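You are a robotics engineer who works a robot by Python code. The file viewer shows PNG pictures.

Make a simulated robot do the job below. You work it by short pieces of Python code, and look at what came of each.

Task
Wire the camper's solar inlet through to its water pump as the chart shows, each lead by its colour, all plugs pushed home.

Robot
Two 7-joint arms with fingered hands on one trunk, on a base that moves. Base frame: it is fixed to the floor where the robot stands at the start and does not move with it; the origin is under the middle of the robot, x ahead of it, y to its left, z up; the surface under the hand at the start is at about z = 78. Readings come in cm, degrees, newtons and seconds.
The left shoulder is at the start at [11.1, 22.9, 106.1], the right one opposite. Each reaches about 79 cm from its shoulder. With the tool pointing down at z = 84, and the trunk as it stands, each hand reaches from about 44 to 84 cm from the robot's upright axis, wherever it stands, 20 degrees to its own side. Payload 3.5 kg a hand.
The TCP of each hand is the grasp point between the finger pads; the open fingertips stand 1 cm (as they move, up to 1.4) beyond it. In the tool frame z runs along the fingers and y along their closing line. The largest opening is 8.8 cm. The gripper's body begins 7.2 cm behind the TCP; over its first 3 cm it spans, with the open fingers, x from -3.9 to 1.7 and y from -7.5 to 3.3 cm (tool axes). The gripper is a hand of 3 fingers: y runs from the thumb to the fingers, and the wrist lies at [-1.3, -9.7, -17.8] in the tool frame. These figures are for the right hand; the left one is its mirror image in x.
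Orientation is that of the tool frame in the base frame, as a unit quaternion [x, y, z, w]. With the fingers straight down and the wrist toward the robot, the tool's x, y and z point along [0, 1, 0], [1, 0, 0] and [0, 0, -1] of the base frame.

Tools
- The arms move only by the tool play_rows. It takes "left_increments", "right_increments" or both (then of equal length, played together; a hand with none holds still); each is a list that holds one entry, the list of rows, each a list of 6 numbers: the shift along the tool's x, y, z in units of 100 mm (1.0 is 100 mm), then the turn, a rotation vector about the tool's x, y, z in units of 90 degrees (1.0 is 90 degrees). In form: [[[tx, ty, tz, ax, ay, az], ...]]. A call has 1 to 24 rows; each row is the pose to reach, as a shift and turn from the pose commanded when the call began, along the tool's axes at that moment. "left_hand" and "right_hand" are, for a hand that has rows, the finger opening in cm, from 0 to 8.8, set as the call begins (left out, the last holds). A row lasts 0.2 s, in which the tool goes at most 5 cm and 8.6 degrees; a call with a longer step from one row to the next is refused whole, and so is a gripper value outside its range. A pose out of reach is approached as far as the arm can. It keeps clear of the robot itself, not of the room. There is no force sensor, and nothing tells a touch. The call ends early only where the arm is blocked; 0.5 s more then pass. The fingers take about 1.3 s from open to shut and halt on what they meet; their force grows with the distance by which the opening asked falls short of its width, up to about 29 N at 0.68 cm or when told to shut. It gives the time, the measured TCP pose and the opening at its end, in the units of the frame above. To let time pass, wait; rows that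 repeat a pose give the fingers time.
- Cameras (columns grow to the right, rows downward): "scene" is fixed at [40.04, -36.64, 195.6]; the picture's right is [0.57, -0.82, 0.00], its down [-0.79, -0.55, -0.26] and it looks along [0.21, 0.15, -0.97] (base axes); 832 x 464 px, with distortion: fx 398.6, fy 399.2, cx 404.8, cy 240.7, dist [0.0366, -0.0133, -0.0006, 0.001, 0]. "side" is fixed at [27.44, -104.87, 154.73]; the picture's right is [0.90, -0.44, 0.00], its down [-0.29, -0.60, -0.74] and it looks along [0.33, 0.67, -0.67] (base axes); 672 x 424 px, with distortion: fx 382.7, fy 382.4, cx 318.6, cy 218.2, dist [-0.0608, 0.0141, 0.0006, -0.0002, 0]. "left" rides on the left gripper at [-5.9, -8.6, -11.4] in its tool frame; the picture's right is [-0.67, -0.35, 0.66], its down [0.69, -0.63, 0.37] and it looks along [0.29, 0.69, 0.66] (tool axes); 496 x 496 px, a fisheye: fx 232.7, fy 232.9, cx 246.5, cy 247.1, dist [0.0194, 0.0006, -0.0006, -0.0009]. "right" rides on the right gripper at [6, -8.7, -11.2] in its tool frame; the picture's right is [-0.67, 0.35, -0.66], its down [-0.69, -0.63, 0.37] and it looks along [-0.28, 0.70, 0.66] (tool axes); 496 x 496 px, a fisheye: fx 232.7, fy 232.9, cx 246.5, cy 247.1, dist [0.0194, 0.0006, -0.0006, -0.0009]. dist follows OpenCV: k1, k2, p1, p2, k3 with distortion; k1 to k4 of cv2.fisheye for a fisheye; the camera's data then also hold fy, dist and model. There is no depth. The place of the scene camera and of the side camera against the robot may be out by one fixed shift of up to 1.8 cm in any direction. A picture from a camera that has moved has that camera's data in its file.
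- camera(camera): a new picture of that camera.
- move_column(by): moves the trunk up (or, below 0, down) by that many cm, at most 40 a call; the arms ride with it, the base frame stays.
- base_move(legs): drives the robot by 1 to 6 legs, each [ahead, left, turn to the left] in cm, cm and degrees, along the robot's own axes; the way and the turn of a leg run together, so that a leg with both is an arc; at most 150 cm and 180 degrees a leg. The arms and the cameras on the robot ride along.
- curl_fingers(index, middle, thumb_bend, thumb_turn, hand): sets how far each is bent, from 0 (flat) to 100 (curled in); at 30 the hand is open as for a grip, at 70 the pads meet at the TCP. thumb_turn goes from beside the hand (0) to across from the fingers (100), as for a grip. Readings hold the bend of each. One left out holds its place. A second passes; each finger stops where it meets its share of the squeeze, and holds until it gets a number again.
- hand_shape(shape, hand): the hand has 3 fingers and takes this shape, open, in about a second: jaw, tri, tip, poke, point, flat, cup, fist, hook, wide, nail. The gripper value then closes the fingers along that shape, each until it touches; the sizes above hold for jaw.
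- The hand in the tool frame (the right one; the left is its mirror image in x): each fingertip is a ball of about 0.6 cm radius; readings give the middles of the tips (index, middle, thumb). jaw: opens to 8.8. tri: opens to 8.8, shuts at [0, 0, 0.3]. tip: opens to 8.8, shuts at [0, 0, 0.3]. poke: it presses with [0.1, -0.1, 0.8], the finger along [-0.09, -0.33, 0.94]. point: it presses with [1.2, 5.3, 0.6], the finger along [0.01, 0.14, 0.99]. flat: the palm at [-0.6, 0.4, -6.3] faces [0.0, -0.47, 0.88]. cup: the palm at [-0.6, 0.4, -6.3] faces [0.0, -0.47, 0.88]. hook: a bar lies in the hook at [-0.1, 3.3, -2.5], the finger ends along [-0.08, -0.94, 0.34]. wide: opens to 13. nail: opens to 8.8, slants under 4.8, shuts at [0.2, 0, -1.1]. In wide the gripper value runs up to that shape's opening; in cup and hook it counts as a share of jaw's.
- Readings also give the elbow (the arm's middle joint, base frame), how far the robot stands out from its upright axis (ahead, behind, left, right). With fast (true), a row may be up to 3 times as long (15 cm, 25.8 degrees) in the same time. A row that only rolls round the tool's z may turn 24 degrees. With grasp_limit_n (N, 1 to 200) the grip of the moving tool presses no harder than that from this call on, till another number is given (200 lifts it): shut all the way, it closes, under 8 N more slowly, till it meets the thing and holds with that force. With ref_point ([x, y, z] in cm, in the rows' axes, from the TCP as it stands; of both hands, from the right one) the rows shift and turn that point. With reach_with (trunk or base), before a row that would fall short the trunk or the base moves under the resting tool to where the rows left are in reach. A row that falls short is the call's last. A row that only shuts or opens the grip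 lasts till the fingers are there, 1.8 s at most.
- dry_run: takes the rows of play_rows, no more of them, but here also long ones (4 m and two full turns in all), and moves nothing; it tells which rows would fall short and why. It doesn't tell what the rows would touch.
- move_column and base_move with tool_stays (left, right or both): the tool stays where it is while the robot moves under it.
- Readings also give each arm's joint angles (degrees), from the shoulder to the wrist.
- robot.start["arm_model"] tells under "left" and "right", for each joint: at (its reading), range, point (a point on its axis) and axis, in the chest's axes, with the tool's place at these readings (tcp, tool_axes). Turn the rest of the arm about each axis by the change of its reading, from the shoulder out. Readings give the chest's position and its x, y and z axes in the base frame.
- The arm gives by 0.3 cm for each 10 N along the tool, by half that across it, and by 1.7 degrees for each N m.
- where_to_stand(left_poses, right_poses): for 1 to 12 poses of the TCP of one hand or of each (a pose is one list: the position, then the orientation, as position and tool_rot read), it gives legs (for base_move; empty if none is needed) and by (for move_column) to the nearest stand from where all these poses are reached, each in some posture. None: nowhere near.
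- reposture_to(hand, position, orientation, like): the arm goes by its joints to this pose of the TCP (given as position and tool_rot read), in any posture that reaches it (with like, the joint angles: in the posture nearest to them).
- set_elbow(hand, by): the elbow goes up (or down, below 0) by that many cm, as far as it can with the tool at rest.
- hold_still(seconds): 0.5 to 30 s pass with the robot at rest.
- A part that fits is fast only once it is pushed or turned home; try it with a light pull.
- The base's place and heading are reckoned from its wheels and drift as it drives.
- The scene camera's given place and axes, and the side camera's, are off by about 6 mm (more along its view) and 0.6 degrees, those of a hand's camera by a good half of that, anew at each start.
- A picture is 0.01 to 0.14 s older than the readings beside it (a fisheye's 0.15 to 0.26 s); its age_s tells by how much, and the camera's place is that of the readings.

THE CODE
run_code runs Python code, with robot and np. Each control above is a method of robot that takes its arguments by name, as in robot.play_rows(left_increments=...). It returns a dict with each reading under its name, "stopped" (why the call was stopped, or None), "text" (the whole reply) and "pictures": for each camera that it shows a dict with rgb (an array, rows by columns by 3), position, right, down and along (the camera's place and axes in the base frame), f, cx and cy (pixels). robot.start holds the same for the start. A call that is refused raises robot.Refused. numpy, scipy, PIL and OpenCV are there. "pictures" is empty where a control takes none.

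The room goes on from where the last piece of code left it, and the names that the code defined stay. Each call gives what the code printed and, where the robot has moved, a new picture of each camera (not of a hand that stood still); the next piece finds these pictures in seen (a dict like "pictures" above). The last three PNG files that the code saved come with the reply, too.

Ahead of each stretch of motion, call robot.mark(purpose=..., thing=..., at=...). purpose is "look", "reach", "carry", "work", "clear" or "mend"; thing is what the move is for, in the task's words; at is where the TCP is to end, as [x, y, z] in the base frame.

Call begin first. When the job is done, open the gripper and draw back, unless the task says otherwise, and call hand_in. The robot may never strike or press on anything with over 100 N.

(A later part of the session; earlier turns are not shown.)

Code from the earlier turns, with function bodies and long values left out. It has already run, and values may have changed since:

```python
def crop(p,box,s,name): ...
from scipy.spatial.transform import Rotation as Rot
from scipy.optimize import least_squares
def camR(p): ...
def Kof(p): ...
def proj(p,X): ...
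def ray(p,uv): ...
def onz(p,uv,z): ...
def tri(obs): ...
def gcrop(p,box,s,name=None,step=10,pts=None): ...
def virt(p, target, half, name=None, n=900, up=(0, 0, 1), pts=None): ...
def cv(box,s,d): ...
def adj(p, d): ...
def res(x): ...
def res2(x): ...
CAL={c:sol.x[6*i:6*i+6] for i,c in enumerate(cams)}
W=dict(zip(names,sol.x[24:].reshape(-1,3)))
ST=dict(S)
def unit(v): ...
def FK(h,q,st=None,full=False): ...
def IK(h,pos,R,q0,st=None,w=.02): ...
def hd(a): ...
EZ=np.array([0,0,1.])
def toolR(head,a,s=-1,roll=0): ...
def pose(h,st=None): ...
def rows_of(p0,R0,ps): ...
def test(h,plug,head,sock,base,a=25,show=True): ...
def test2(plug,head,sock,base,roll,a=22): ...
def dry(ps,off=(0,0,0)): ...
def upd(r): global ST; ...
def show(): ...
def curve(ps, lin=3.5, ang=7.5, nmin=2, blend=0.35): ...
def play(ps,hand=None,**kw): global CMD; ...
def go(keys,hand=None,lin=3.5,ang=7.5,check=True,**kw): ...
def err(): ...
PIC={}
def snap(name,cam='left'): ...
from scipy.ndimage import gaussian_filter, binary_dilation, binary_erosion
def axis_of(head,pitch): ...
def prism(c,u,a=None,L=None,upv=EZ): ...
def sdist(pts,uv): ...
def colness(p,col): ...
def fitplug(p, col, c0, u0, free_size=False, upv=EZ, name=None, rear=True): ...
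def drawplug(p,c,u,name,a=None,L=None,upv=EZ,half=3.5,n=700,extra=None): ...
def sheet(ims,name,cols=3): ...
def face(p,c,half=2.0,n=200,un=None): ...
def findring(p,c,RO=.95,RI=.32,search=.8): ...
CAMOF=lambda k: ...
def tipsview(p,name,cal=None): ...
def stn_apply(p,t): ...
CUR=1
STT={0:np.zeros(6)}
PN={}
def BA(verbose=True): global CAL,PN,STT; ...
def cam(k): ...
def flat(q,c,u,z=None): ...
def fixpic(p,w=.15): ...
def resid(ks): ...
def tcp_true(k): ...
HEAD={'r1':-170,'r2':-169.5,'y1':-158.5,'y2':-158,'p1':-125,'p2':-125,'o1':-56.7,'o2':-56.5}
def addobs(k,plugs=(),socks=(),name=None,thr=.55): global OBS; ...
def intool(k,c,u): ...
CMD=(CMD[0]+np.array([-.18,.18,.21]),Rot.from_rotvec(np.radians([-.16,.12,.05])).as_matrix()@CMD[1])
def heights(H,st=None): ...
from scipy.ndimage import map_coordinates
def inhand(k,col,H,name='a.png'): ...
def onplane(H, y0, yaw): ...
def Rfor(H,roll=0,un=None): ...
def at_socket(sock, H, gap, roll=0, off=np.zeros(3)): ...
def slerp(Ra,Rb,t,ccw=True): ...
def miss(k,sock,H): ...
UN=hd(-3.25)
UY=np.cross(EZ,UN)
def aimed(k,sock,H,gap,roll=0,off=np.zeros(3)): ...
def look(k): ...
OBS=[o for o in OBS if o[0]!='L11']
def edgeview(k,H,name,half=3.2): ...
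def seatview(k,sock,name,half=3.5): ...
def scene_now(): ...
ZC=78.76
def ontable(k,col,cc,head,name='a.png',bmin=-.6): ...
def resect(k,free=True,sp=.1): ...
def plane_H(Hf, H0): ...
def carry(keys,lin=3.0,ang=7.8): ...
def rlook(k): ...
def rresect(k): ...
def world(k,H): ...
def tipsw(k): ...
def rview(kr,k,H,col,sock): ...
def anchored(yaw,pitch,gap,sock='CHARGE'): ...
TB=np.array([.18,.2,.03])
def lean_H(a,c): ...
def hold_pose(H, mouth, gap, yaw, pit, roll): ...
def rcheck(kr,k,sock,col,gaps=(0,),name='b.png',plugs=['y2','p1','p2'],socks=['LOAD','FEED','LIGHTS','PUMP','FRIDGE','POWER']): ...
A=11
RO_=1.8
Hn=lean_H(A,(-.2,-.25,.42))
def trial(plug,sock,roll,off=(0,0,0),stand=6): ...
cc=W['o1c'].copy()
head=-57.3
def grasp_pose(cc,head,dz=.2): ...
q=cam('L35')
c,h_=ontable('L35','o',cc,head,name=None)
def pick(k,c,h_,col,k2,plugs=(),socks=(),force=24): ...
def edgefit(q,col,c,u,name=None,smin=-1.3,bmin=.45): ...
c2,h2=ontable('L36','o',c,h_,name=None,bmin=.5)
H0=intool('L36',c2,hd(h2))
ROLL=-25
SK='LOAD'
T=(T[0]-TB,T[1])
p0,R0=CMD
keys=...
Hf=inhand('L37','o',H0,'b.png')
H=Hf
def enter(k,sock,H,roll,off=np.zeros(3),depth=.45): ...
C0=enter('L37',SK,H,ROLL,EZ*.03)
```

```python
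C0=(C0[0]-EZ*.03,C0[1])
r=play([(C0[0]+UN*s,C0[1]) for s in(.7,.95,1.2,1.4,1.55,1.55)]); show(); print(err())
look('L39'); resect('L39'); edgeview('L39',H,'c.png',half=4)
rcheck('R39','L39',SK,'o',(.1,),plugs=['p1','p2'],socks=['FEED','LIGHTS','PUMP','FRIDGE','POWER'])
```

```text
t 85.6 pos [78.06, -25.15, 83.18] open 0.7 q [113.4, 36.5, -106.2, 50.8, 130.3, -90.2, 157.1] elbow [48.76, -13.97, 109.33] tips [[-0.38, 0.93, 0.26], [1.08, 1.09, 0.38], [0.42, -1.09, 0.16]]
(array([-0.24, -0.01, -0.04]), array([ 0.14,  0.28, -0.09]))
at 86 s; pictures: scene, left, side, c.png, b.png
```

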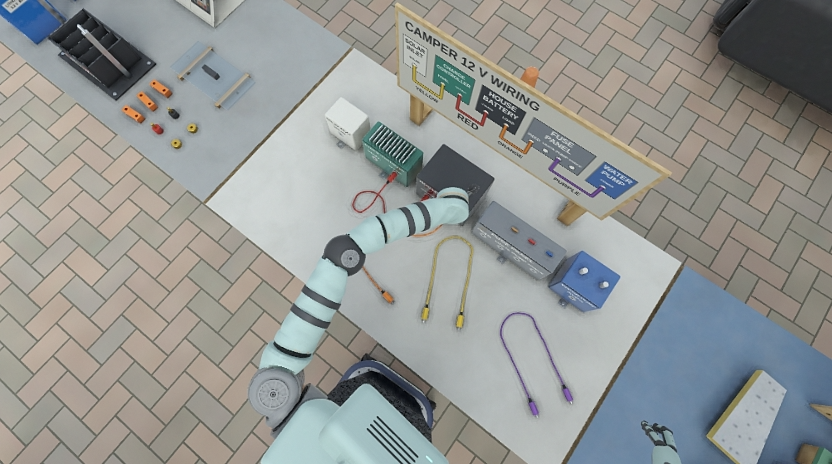

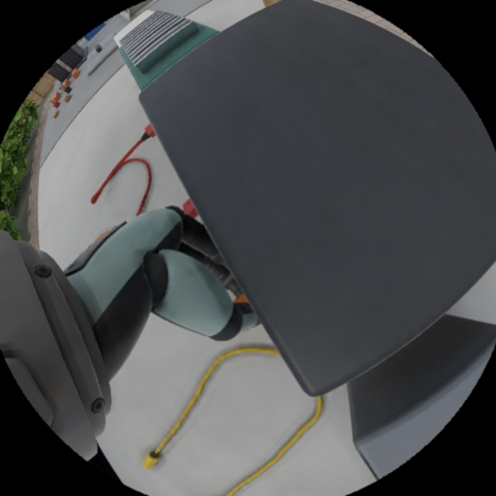

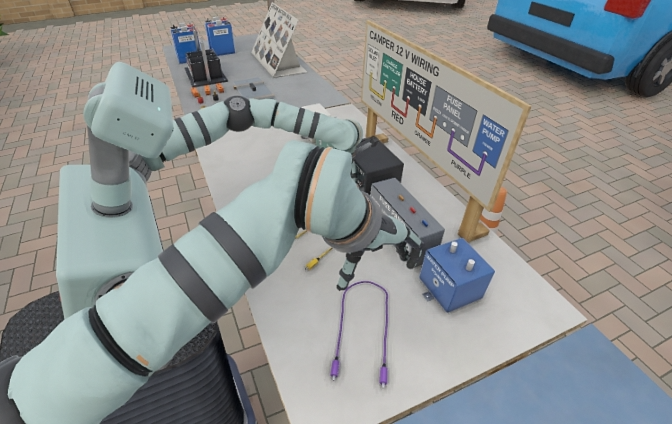

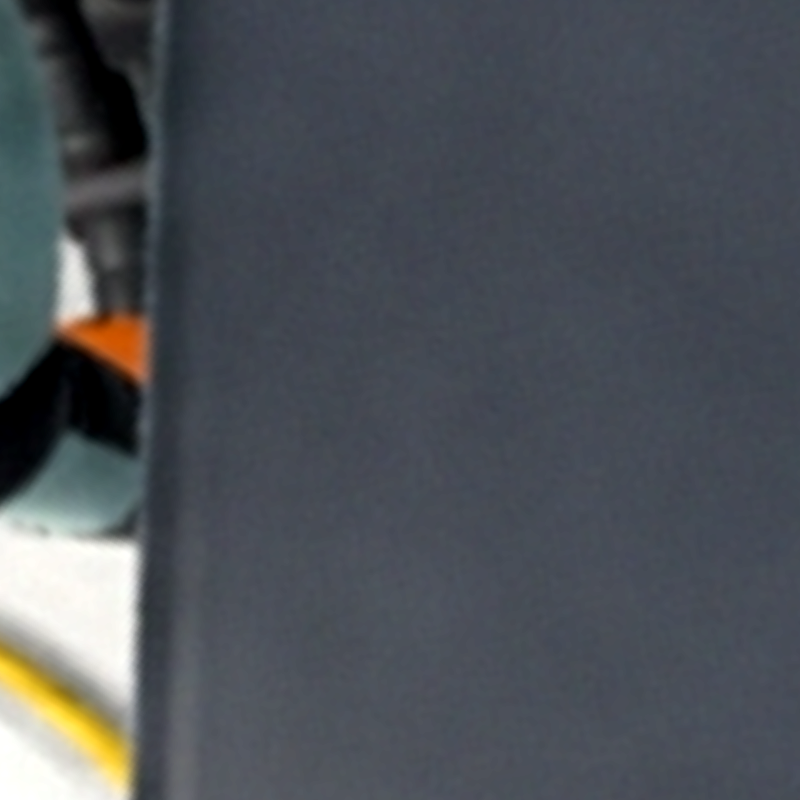

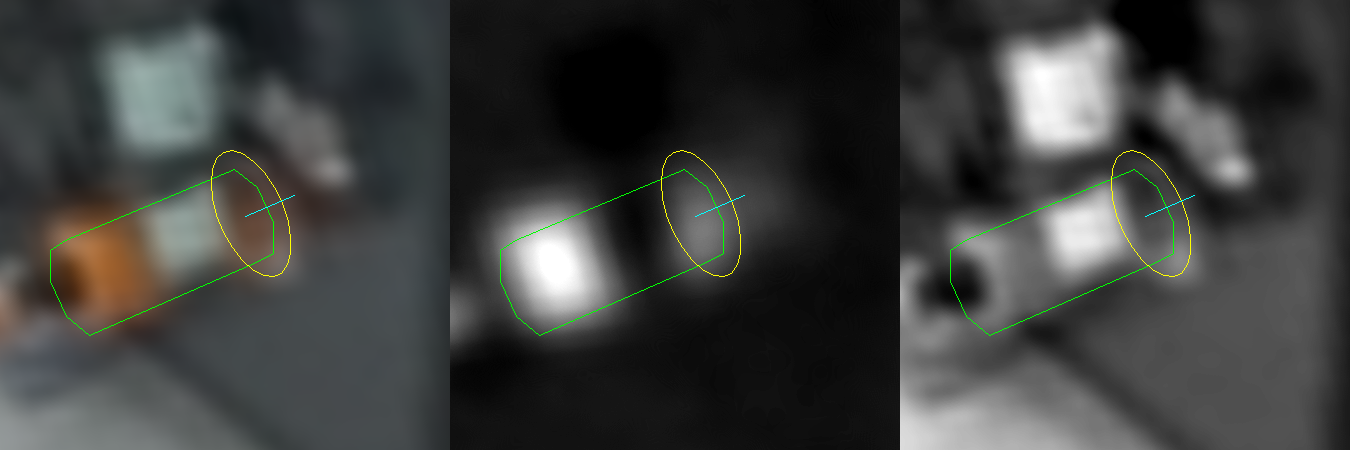

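```python
r=play([(C0[0]+UN*s,C0[1]) for s in(1.2,.95,.8)]); show(); print(err())
look('L40'); resect('L40')
rcheck('R40','L40',SK,'o',(.1,),plugs=['p1','p2'],socks=['FEED','LIGHTS','PUMP','FRIDGE','POWER'])
```

```text
t 86.4 pos [77.93, -25.13, 83.2] open 0.7 q [114.0, 38.0, -106.6, 54.0, 129.4, -89.1, 158.6] elbow [48.56, -13.05, 109.99] tips [[-0.38, 0.93, 0.26], [0.96, 1.15, 0.25], [0.22, -1.22, 0.13]]
(array([ 0.38, -0.04, -0.02]), array([ 0.02, -0.15,  0.11]))
at 86 s; pictures: scene, side, b.png
```

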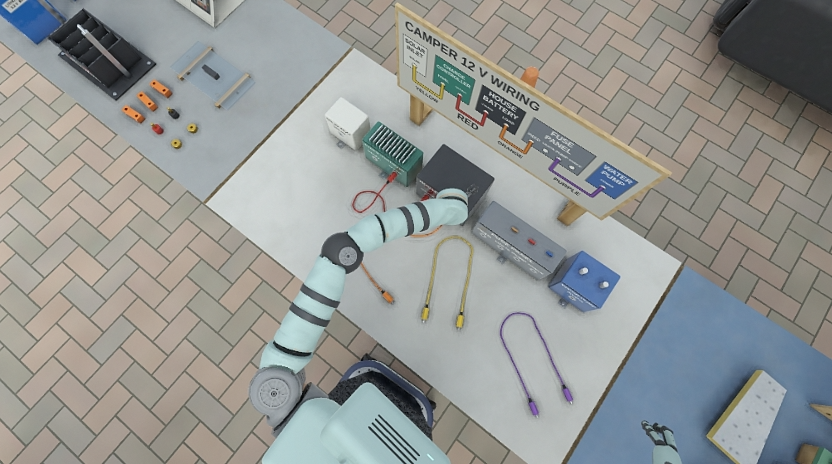

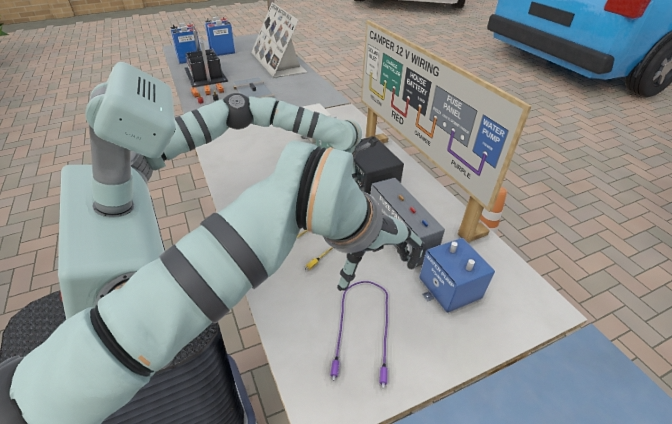

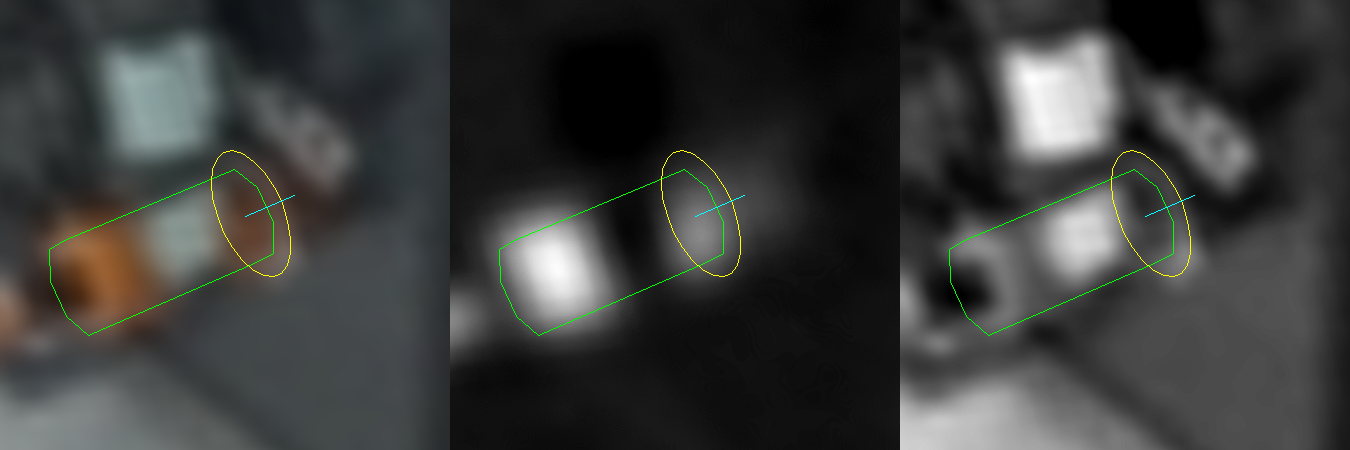

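```python
def release(C0,s,k,sock,thing):
    up=-CMD[1][:,2]; end=C0[0]+UN*s+up*4-UN*2.6
    robot.mark(purpose='clear',thing=thing,at=[float(v) for v in end])
    play([(C0[0]+UN*s,C0[1])]*2,hand=3.0)
    go([(CMD[0]+up*2-UN*.6,CMD[1]),(end,CMD[1])],lin=2); show(); print(err())
    look(k); resect(k); seatview(k,sock,'a.png')
release(C0,1.0,'L41',SK,'orange lead, first plug')
qs=scene_now(); gcrop(qs,(330,170,490,340),6,'c.png')
def sceneplug(qs,col,uv,head,name='b.png'):
    c,u,a,L=fitplug(qs,col,onz(qs,uv,ZC)[0],hd(head),free_size=True); c,h_=flat(qs,c,u)
    c,u,a,L=fitplug(qs,col,c,hd(h_),free_size=True,name=name); c,h_=flat(qs,c,u); print(c,h_,a,L); return c,h_
cc,head=sceneplug(qs,'o',(388,297),-100)
```

```text
t 88.7 pos [74.57, -23.19, 86.88] open 2.96 q [119.5, 47.8, -107.5, 69.8, 129.5, -90.6, 164.6] elbow [46.59, -9.17, 113.35] tips [[-0.41, 2.12, 0.41], [0.91, 2.15, 0.45], [-0.04, -2.15, 0.19]]
(array([0.07, 0.09, 0.09]), array([ 0.03, -0.06, -0.03]))
[ 49.22 -23.46  78.76] -101.10674776421807 0.7742327378956647 3.0697463748010234
at 89 s; pictures: scene, left, side, a.png, c.png, b.png
```

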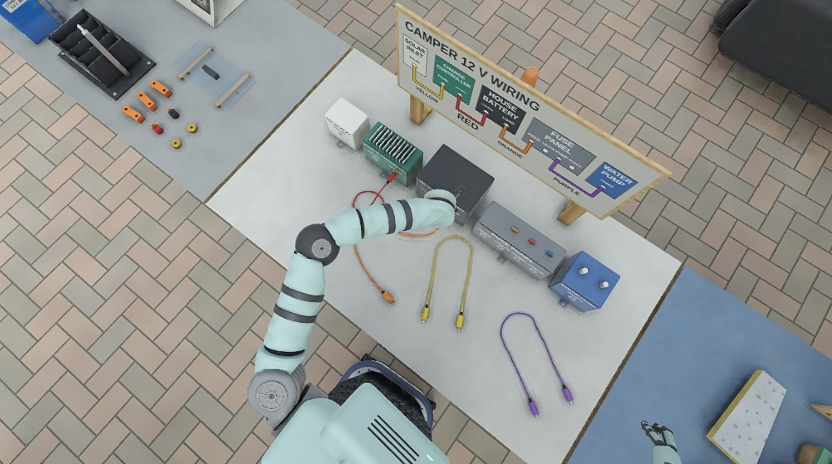

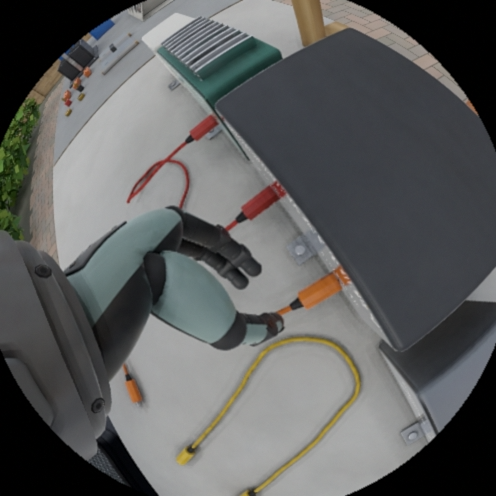

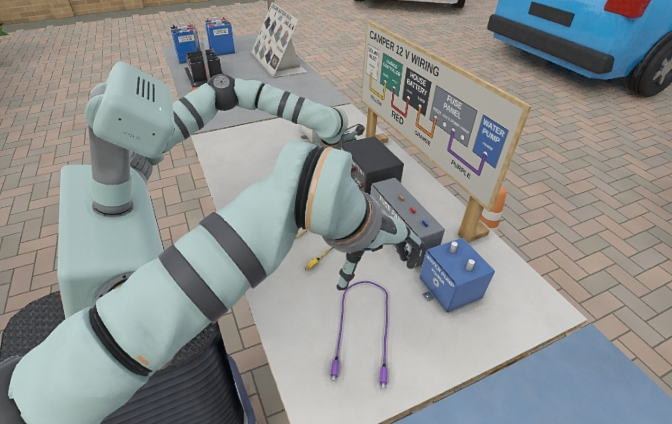

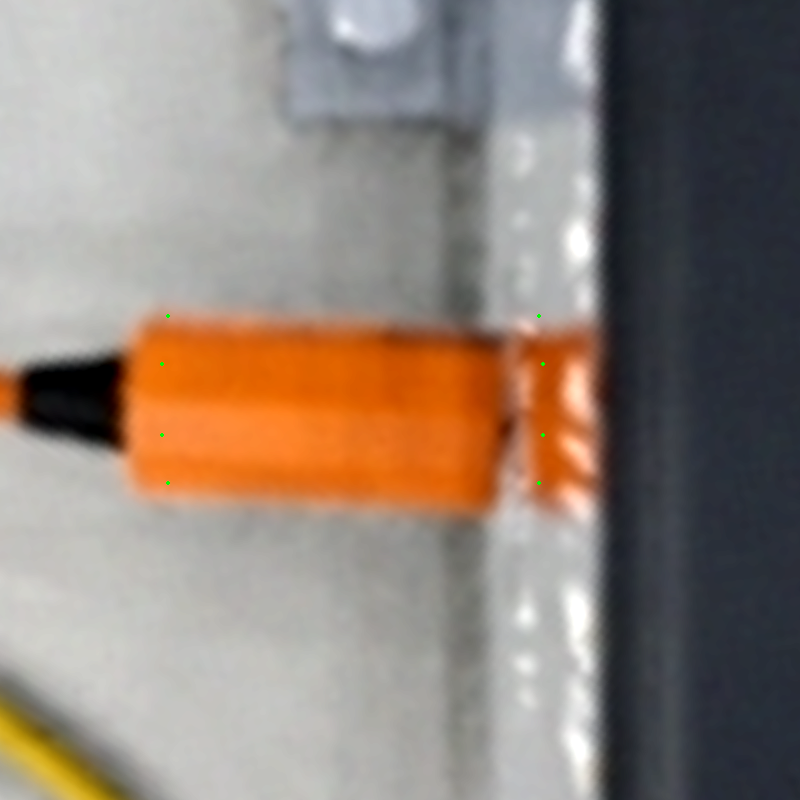

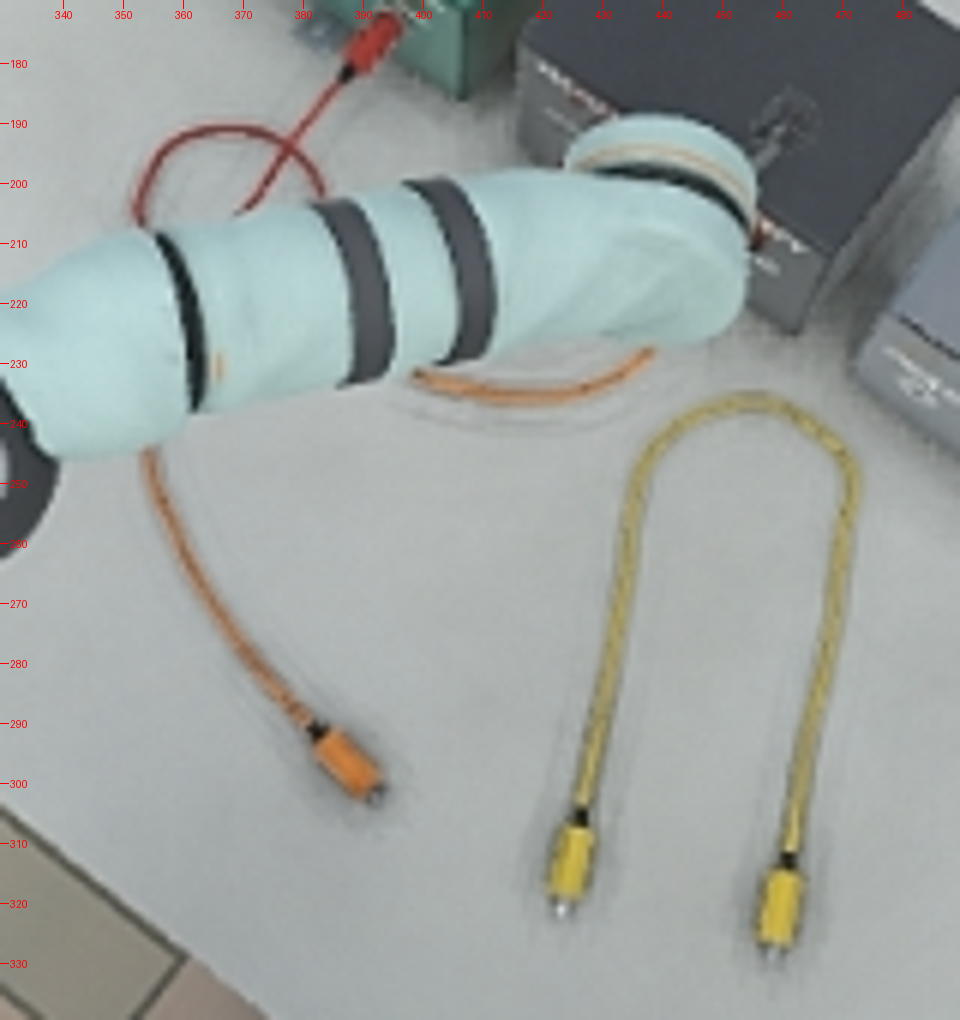

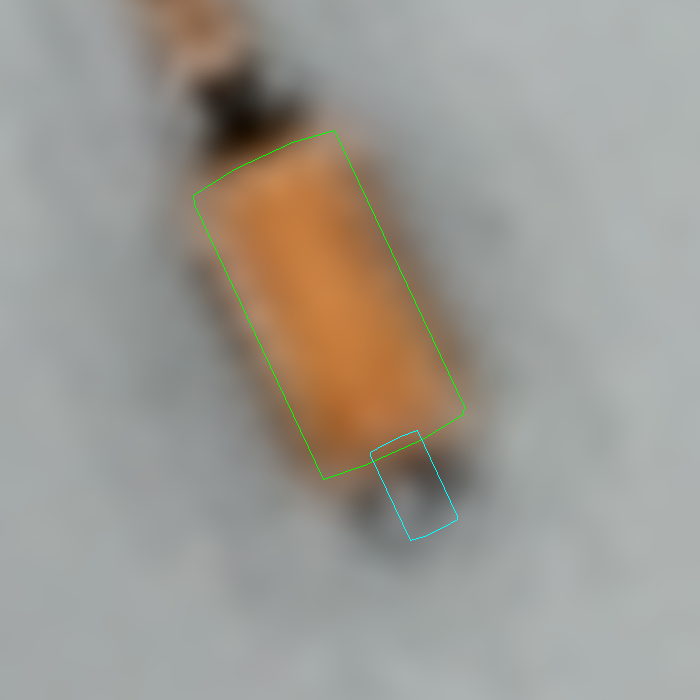

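```python
head=-100
G=grasp_pose(cc,head); G=(G[0]-np.array([.05,.12,0]),G[1])
robot.mark(purpose='reach',thing='orange lead, second plug',at=[float(v) for v in G[0]])
r=go([(np.array([64,-22,90.]),toolR(-40,A,roll=-12)),(G[0]+EZ*7+[2,0,0],toolR(head+8,A,roll=RO_)),(G[0]+EZ*1.3,G[1])],lin=3,ang=7.8); show(); print(err())
look('L42'); addobs('L42',['y1','y2'],['FEED','LIGHTS','PUMP','FRIDGE','POWER'],'b.png'); resect('L42')
c,h_=ontable('L42','o',cc,head); print(intool('L42',c,hd(h_)))
```

```text
Traceback (most recent call last):
  File "code72", line 5, in <module>
    r=go([(np.array([64,-22,90.]),toolR(-40,A,roll=-12)),(G[0]+EZ*7+[2,0,0],toolR(head+8,A,roll=RO_)),(G[0]+EZ*1.3,G[1])],lin=3,ang=7.8); show(); print(err())
  File "code11", line 44, in go
    if 'every row' not in t: raise RuntimeError(t)
                             ^^^^^^^^^^^^^^^^^^^^^
RuntimeError: left hand would fall short: row 13, 14, 15, 16 (row 13: joint 3, 4 at its end (1 is at the shoulder); short by 0.6 cm and 2.0 degrees; another posture of the arm reaches the last pose; with reach_with the robot looks for a place from which the rows are in reach)
left fingertips at the last pose, as now bent (base frame): [[51.5, -24.3, 80.0], [51.7, -22.9, 79.7], [47.3, -23.0, 79.9]]
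at 89 s; pictures: scene, side
```

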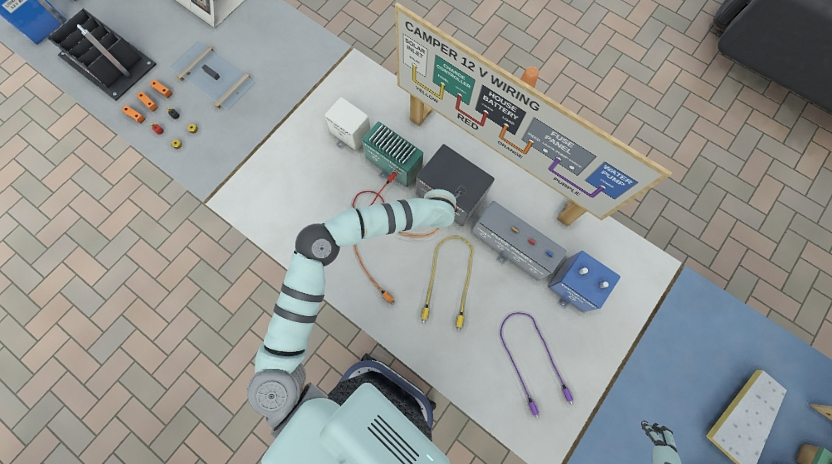

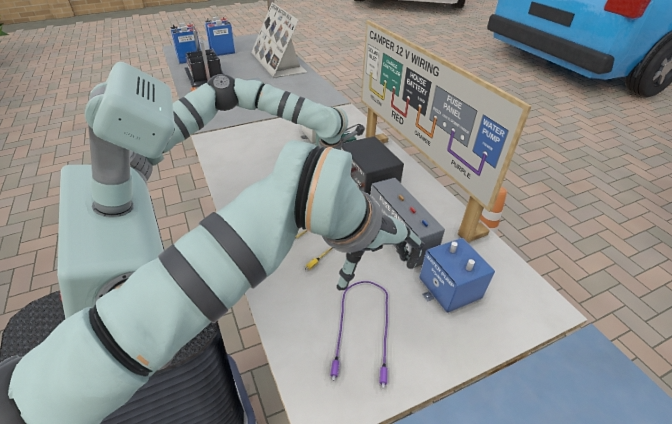

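```python
W['o2c']=cc.copy(); HEAD['o2']=-100
OBS=[o for o in OBS if not(o[1]=='o2c')]
def trial2(plug,sock,roll,off,stand=6.5):
    off=np.array(off,float); G=grasp_pose(W[plug+'c'],HEAD[plug]); T=at_socket(sock,Hn,stand,roll); T2=at_socket(sock,Hn,-1.6,roll)
    mid=((G[0]+T[0])/2+EZ*8,toolR((HEAD[plug]-3)/2,A,roll=roll/2)); c0=(CMD[0]+off,CMD[1])
    pre=((c0[0]+G[0])/2+EZ*7,toolR((HEAD[plug]-3)/2,A))
    a=curve([c0,pre,(G[0]+EZ*6,G[1]),G],6,16); b=curve([G,(G[0]+EZ*7,G[1]),mid,T],7,18); ps=a+b+[T2]
    if len(ps)>24: ps=[ps[int(i)] for i in np.linspace(0,len(ps)-1,24)]
    t=robot.dry_run(left_increments=[rows_of(*CMD,[(p-off,R) for p,R in ps])])['text'].split('\n')[0]
    qg,eg=IK('left',G[0]-off,G[1],np.array([70,70,-70,120,90,-60,60.]),w=.005)
    qq,e=IK('left',T2[0]-off,T2[1],np.array([100,55,-90,65,115,-80,150.]),w=.005)
    print(plug,sock,roll,off,len(a),t[:120],qg.round(0),round(eg,1),qq.round(0),round(e,1))
for off in((0,0,0),(-2,0,0),(0,-8,0),(-1,-10,0),(-2,-12,0),(-1,-16,0),(-3,-16,0)):
    trial2('o2','FEED',-30,off)
for off in((0,10,0),(0,12,0),(-1,14,0)):
    trial2('y1','PANEL',0,off); trial2('y2','SOLAR',0,off)
```

```text
o2 FEED -30 [0. 0. 0.] 9 left hand would fall short: row 7, 8, 9, 10, 11 (row 7: joint 4 at its end (1 is at the shoulder); short by 2.9 cm and 1 [  22.   26.   -4.  143.   73. -124.   72.] 0.2 [107.  23. -83.  40. 117. -99. 163.] 0.0
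o2 FEED -30 [-2.  0.  0.] 9 every row is in reach [ 41.  71. -34. 140.  65. -82.  92.] 0.0 [ 106.   11.  -65.   15.  102. -101.  150.] 0.0
o2 FEED -30 [ 0. -8.  0.] 9 every row is in reach [ 14.  86. -12. 140.  66. -60.  75.] 0.0 [106.  37. -88.  53. 119. -94. 160.] 0.0
o2 FEED -30 [ -1. -10.   0.] 9 every row is in reach [ 13.  93. -13. 137.  66. -50.  72.] 0.0 [104.  37. -84.  49. 117. -96. 157.] 0.0
o2 FEED -30 [ -2. -12.   0.] 9 every row is in reach [ 35. 105. -41. 134.  60. -34.  75.] 0.0 [102.  37. -79.  45. 114. -98. 153.] 0.0
o2 FEED -30 [ -1. -16.   0.] 9 every row is in reach [ 50. 113. -63. 132.  59. -21.  67.] 0.0 [101.  45. -82.  52. 116. -95. 152.] 0.0
o2 FEED -30 [ -3. -16.   0.] 9 every row is in reach [ 49. 110. -60. 129.  66. -24.  61.] 0.0 [ 99.  38. -73.  39. 111. -99. 146.] 0.0
y1 PANEL 0 [ 0. 10.  0.] 13 every row is in reach [ 79.  43. -65. 111.  91. -62.  34.] 0.0 [  99.   46.  -83.   48.   93. -105.  150.] 0.0
y2 SOLAR 0 [ 0. 10.  0.] 13 every row is in reach [ 85.  25. -65.  89.  91. -63.  31.] 0.0 [ 95.  45. -76.  21.  83. -87. 118.] 0.0
y1 PANEL 0 [ 0. 12.  0.] 13 every row is in reach [ 80.  39. -66. 108.  89. -63.  35.] 0.0 [ 100.   44.  -85.   48.   95. -106.  152.] 0.0
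y2 SOLAR 0 [ 0. 12.  0.] 13 every row is in reach [ 87.  21. -66.  86.  91. -63.  31.] 0.0 [ 95.  47. -76.  29.  83. -91. 125.] 0.0
y1 PANEL 0 [-1. 14.  0.] 13 every row is in reach [ 82.  35. -66. 104.  90. -63.  34.] 0.0 [ 100.   39.  -82.   41.   93. -107.  150.] 0.0
y2 SOLAR 0 [-1. 14.  0.] 13 every row is in reach [ 88.  17. -66.  79.  92. -62.  28.] 0.0 [ 96.  40. -76.  19.  83. -89. 122.] 0.0
at 89 s; pictures: scene, side
```

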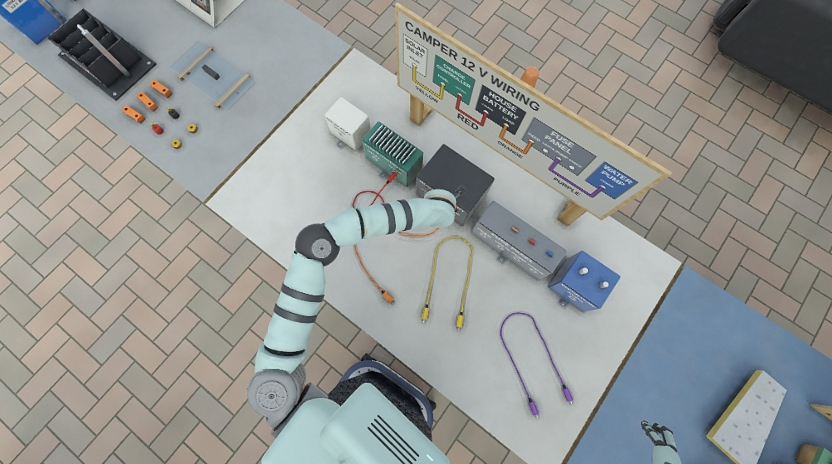

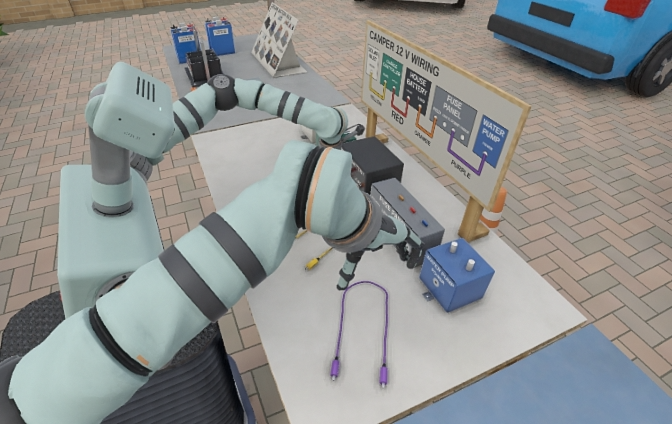

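```python
G=grasp_pose(W['y1c']*[1,1,0]+EZ*ZC,HEAD['y1'])
robot.mark(purpose='reach',thing='yellow lead, first plug',at=[float(v) for v in G[0]])
off=np.array([0,11,0.])
r=go([(np.array([67,-31,91.]),toolR(-50,A,roll=-12)),(G[0]-off+EZ*11+[2,0,0],toolR(HEAD['y1']+12,A,roll=RO_))],lin=3,ang=8); show(); print(err())
before=pose('left'); c0=CMD; b0=ST['robot x, y, heading']
r=upd(robot.base_move(legs=[[0,11,0]])); print(r['text'][:900])
```

```text
t 93.0 pos [53.56, -46.13, 89.93] open 2.96 q [109.5, 50.5, -81.4, 113.7, 97.3, -51.1, 53.3] elbow [46.48, -6.81, 110.4] tips [[-0.41, 2.12, 0.41], [0.91, 2.15, 0.45], [-0.04, -2.15, 0.19]]
(array([-0.16, -0.1 , -0.03]), array([ 0.06, -0.02, -0.17]))
time: 94.8
left_position: [53.52, -35.0, 89.83]
left_tool_rot: [0.954, 0.285, -0.087, 0.042]
left_opening: 2.96
left_shape: jaw
left_bend: [56.0, 56.0, 56.0, 100.0]
left_fingertips: [[-0.41, 2.12, 0.41], [0.91, 2.15, 0.45], [-0.04, -2.15, 0.19]]
left_joint angles: [109.6, 50.5, -81.4, 113.7, 97.3, -51.1, 53.4]
left_elbow: [46.62, 4.27, 110.58]
right_position: [48.56, -67.56, 115.62]
right_tool_rot: [0.707, 0.707, 0.0, -0.001]
right_opening: 8.77
right_shape: jaw
right_bend: [30.0, 30.0, 30.0, 97.0]
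right_fingertips: [[0.46, 4.87, 0.26], [-0.87, 4.96, 0.26], [-0.03, -5.04, 0.09]]
right_joint angles: [56.0, 142.2, -15.9, 107.1, 155.5, -80.7, 38.6]
right_elbow: [11.76, -74.11, 124.6]
trunk travel left (down, up): [-12.6, 32.8]
robot x, y, heading: [7.15, -29.3, -0.0]
stands out: [51.1, 23.7, 39.9, 51.8]
chest position: [12.9, -29.83, 104.0]
chest axes: [[0.9592, 0.0001, -0.2828], [0.0003, 1
at 95 s; pictures: scene, right, left, side
```

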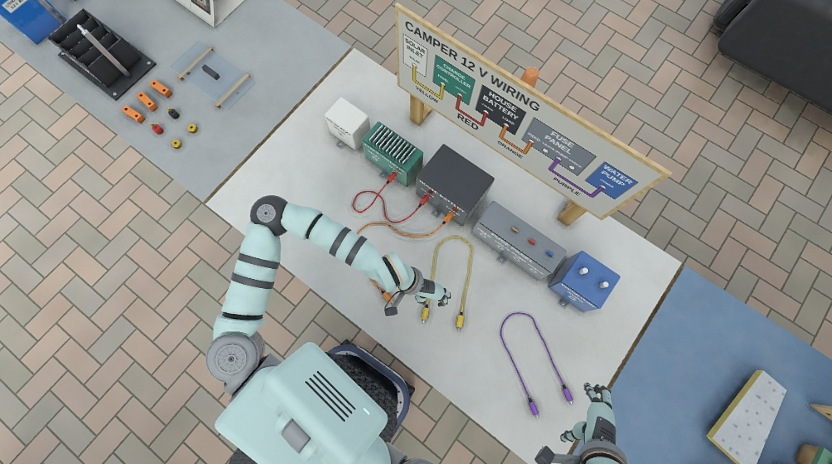

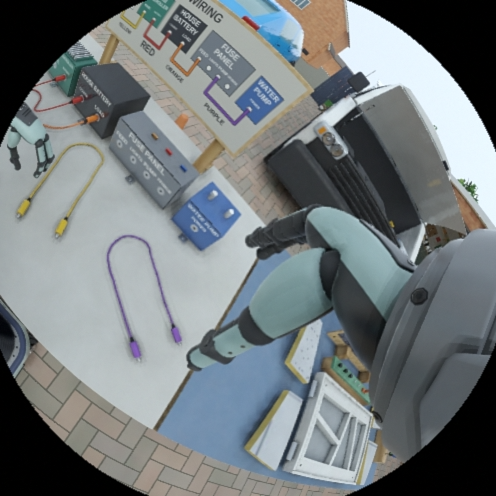

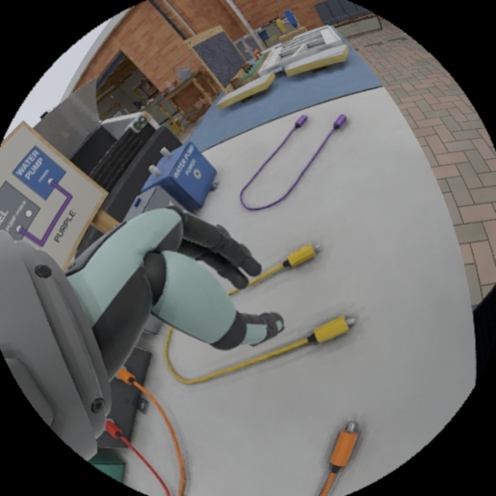

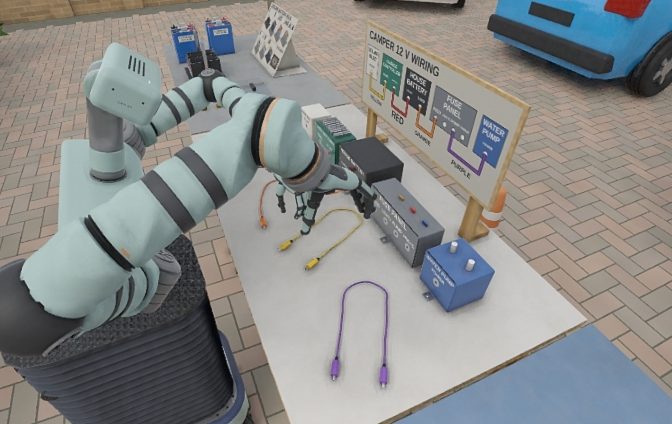

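```python
import io,contextlib
def rereg(kl,kr,lp,ls,rp,rs):
    # shift the known points into the frame that the readings have after a drive
    global UN,UY,ZC,CUR,HD0
    with contextlib.redirect_stdout(io.StringIO()):
        addobs(kl,lp,ls,'a.png'); addobs(kr,rp,rs,'b.png')
    o=np.array([60,-35,0.])
    def tf(x,X): return o+(X-o)@Rot.from_rotvec(EZ*np.radians(x[2])).as_matrix().T+[x[0],x[1],0]
    def f(x,parts=False):
        r=[]
        for k,d in((kl,x[3:9]),(kr,x[9:15])):
            ob=[b for b in OBS if b[0]==k]; e=proj(adj(PIC[k],CAL[CAMOF(k)]+d),tf(x,np.array([W[b[1]] for b in ob])))-np.array([b[2] for b in ob]); r.append(e.ravel()/.3)
            r.append(d/([.08,.08,.08,.07,.07,.07] if k==kl else [.15,.15,.15,.1,.1,.1]))
        return np.concatenate(r+[x[:3]/[1,1,1]])
    s=least_squares(f,np.zeros(15),loss='soft_l1',f_scale=1.5); x=s.x; print('drift',x[:3],'rms',np.sqrt(np.mean(s.fun**2)).round(2),x[3:9],x[9:])
    for n in W: W[n]=tf(x,W[n])
    for n in HEAD: HEAD[n]+=x[2]
    HD0+=x[2]; UN=hd(HD0); UY=np.cross(EZ,UN); PN[kl]=x[3:9]; PN[kr]=x[9:]
    t=STT[0].copy(); o0=np.array([7,-40,0.]); t[:3]=tf(x,o0+t[:3])-o0; t[5]+=x[2]; STT[0]=t
HD0=-3.25
def anchored(yaw,pitch,gap,sock='CHARGE'):
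    u=axis_of(HD0+yaw,pitch); return W[sock]-u*(gap+1.6),u
aft=pose('left'); dR=aft[1]@before[1].T; print(np.degrees(Rot.from_matrix(dR).as_rotvec()))
CMD=(c0[0]+np.array([-.12,11.12,0]),c0[1]); print(err())
look('L42'); rlook('R42')
rereg('L42','R42',['y1','y2','p1','p2'],['POWER'],['y1','y2','p1','p2'],['FEED','LIGHTS','PUMP','FRIDGE','POWER'])
print(tcp_true('L42')-CMD[0])
c,h_=ontable('L42','y',W['y1c'],HEAD['y1'],name='c.png',bmin=-1.3); print(W['y1c'])
```

```text
[0.01 0.   0.11]
(array([-0.08, -0.09, -0.13]), array([ 0.07, -0.02, -0.06]))
drift [-0.1  -0.1   0.01] rms 0.34 [-0.02  0.02 -0.03 -0.01 -0.01 -0.01] [ 0.14  0.06 -0.03 -0.07  0.01 -0.  ]
[-0.06 -0.06 -0.1 ]
plug [ 51.31 -35.05  78.76] -157.4 half width 0.759
[ 51.31 -35.04  78.76]
at 95 s; pictures: a.png, b.png, c.png
```

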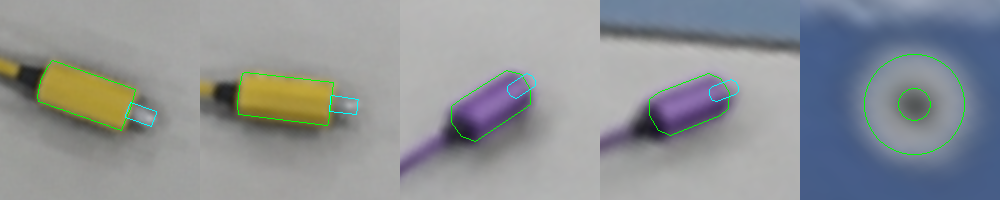

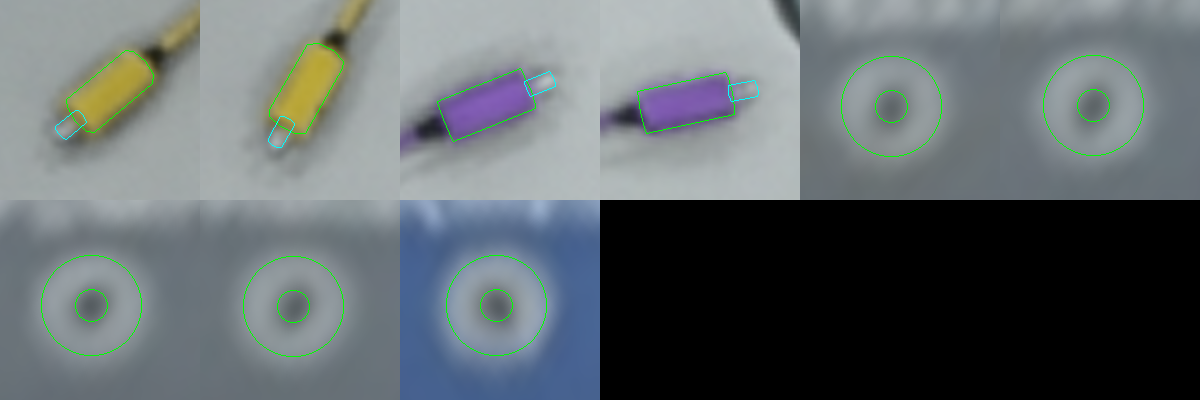

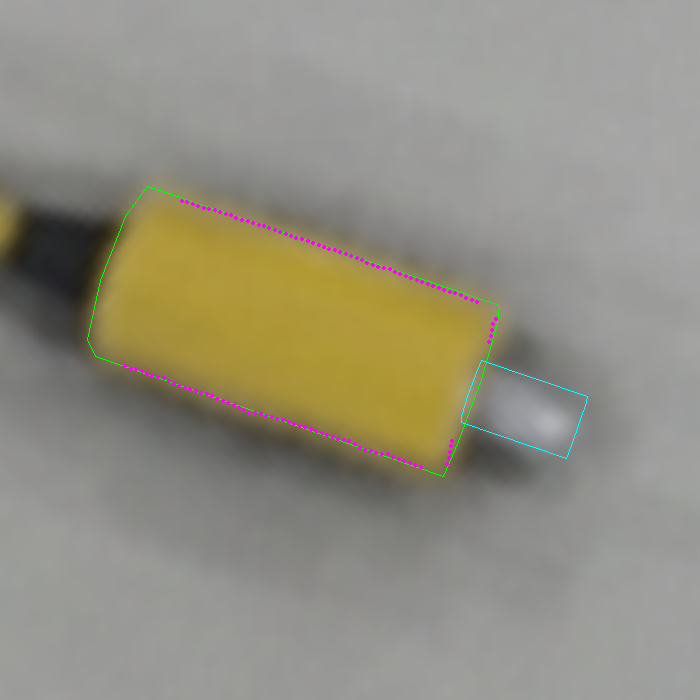

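```python
BIAS=np.array([-.03,-.03,-.03])
def pick(k,c,h_,col,k2,plugs=(),socks=(),force=25):
    G=grasp_pose(c,h_+1.5); p=PIC[k]; t=G[0]-(tcp_true(k)-p['cmd'][0])*[1,1,.5]; print('grasp cmd',t)
    if CMD[0][2]-t[2]>3:
        ps=curve([CMD,(t+EZ*4.5,G[1]),(t+EZ*1.0,G[1])],2.5,7)[:-1]+[(t+EZ*1.0,G[1]),(t+EZ*.4,G[1]),(t,G[1])]
        tx=robot.dry_run(left_increments=[rows_of(*CMD,ps)])['text']
        if 'every row' not in tx: raise RuntimeError(tx)
    else: ps=[((CMD[0]+t)/2,G[1]),(t,G[1])]
    play(ps); print(err())
    play([(t,G[1]),(t+EZ*.05,G[1]),(t+EZ*.1,G[1]),(t+EZ*.1,G[1]),(t+EZ*.1,G[1])],hand=0,grasp_limit_n=force); show(); print(err())
    look(k2)
    if plugs or socks:
        with contextlib.redirect_stdout(io.StringIO()): addobs(k2,plugs,socks,'b.png')
    resect(k2)
    c2,h2=ontable(k2,col,c,h_,name='a.png',bmin=.55); H=intool(k2,c2,hd(h2)); print('on table, in tool',H,heights(H))
    return H
c,h_o=ontable('L42','o',W['o2c'],-100,name=None,bmin=-1.3); W['o2c']=c; HEAD['o2']=h_o
H0=pick('L42',W['y1c'].copy(),-157.6,'y','L43',['y2','p1','p2'],['PUMP','FRIDGE','POWER'])
```

```text
plug [ 49.1  -23.6   78.76] -101.3 half width 0.756
grasp cmd [ 51.68 -35.06  79.01]
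(array([ 0.06, -0.19,  0.04]), array([-0.19, -0.22, -0.15]))
t 98.3 pos [51.77, -35.28, 79.16] open 0.99 q [95.6, 45.1, -84.2, 111.2, 86.2, -44.0, 40.6] elbow [47.53, 3.83, 102.73] tips [[-0.45, 0.96, 0.34], [0.83, 0.89, 0.4], [0.02, -1.61, 0.27]]
(array([ 0.09, -0.22,  0.05]), array([-0.19, -0.22, -0.15]))
L43 rms px 0.29 true-cmd [-0.04 -0.28  0.08]
plug [ 51.38 -35.06  78.76] -159.2 half width 0.768
on table, in tool (array([-0.04, -0.38,  0.43]), array([-0.98, -0.05,  0.19])) (array([ 0.17, -0.13,  0.15]), array([ 0.32, -0.92, -0.02]))
at 98 s; pictures: scene, left, side, b.png, a.png
```

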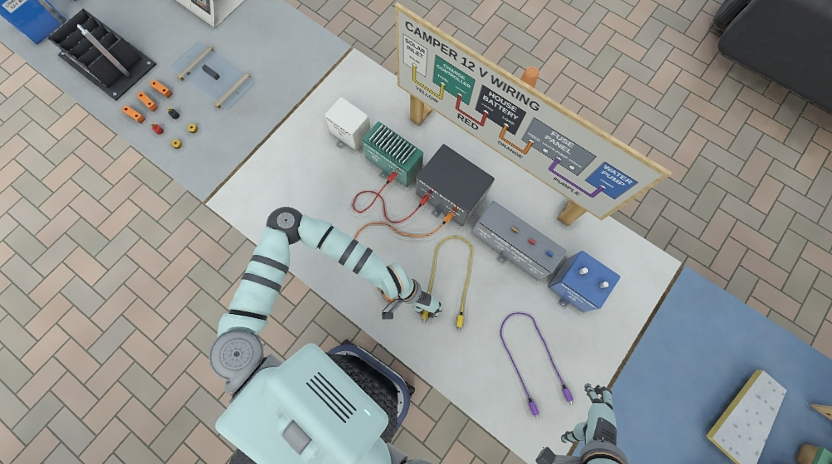

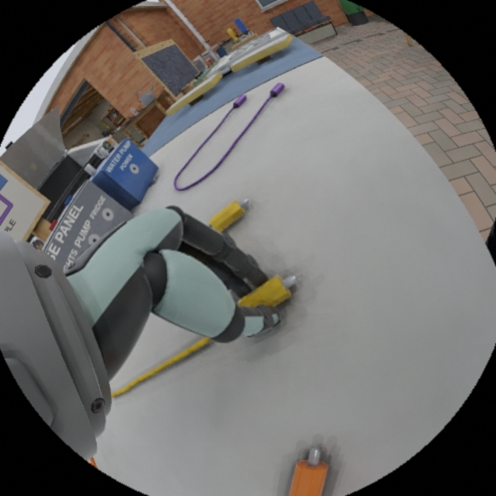

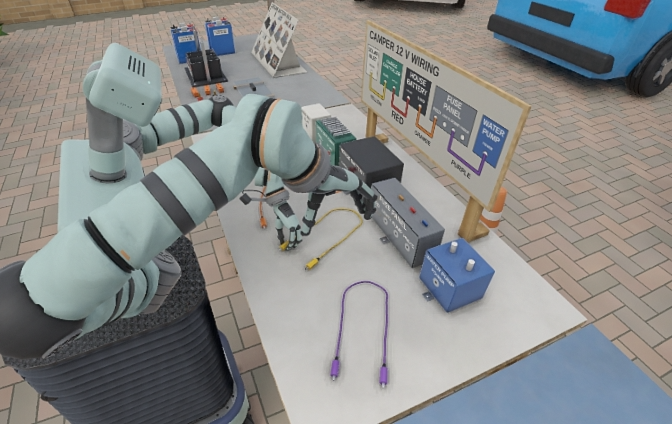

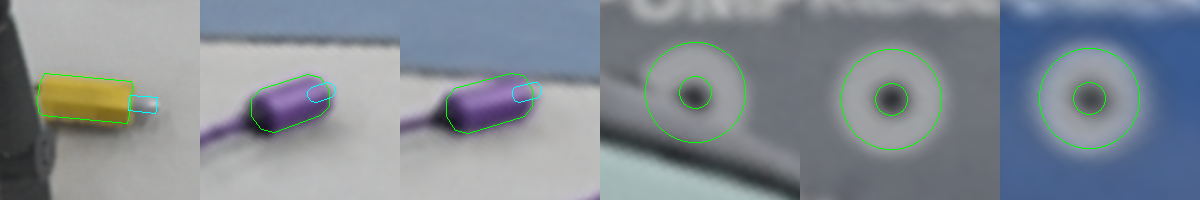

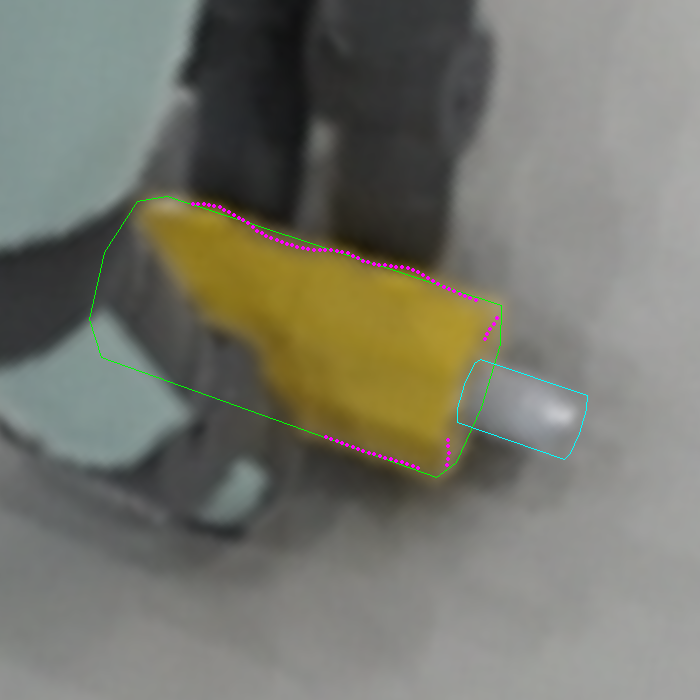

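```python
ROLL=-10; SK='PANEL'
Hc=(np.array([-.06,-.27,.43]),H0[1])
T=at_socket(SK,Hc,6.5,ROLL); T=(T[0]-np.array([.05,.05,0]),T[1])
robot.mark(purpose='carry',thing='yellow lead, first plug',at=[float(v) for v in at_socket(SK,Hc,-.85,ROLL)[0]])
p0,R0=CMD
keys=[(p0+np.array([0,1,9]),toolR(-148,A,roll=0)),(np.array([56,-14,93.]),toolR(-80,A,roll=-5)),(T[0]-UN*4+EZ*5+UY*0,toolR(-18,A,roll=ROLL)),T]
r=carry(keys,lin=3.2); show(); print(err())
look('L44'); Hf=inhand('L44','y',H0,'b.png'); print(Hf)
q=cam('L44'); gcrop(q,(220,110,480,370),4,'c.png',pts=proj(q,[W[n] for n in('SOLAR','PANEL','BATT','b1','b2')]))
addobs('L44',[],['PANEL'],'a.png')
```

```text
26 rows
t 104.7 pos [72.17, 4.28, 83.17] open 0.75 q [110.1, 63.9, -104.9, 80.4, 109.5, -94.9, 164.2] elbow [43.29, 10.43, 111.51] tips [[-0.76, 0.66, 0.31], [0.87, 0.93, 0.31], [-0.01, -1.28, 0.14]]
(array([ 0.22,  0.06, -0.08]), array([-0.01, -0.26, -0.15]))
half width 0.752
(array([-0.15, -0.32,  0.42]), array([-0.97, -0.11,  0.22]))
L44 PANEL 0.92 [ 1.79 -1.04]
at 105 s; pictures: scene, left, side, b.png, c.png, a.png
```

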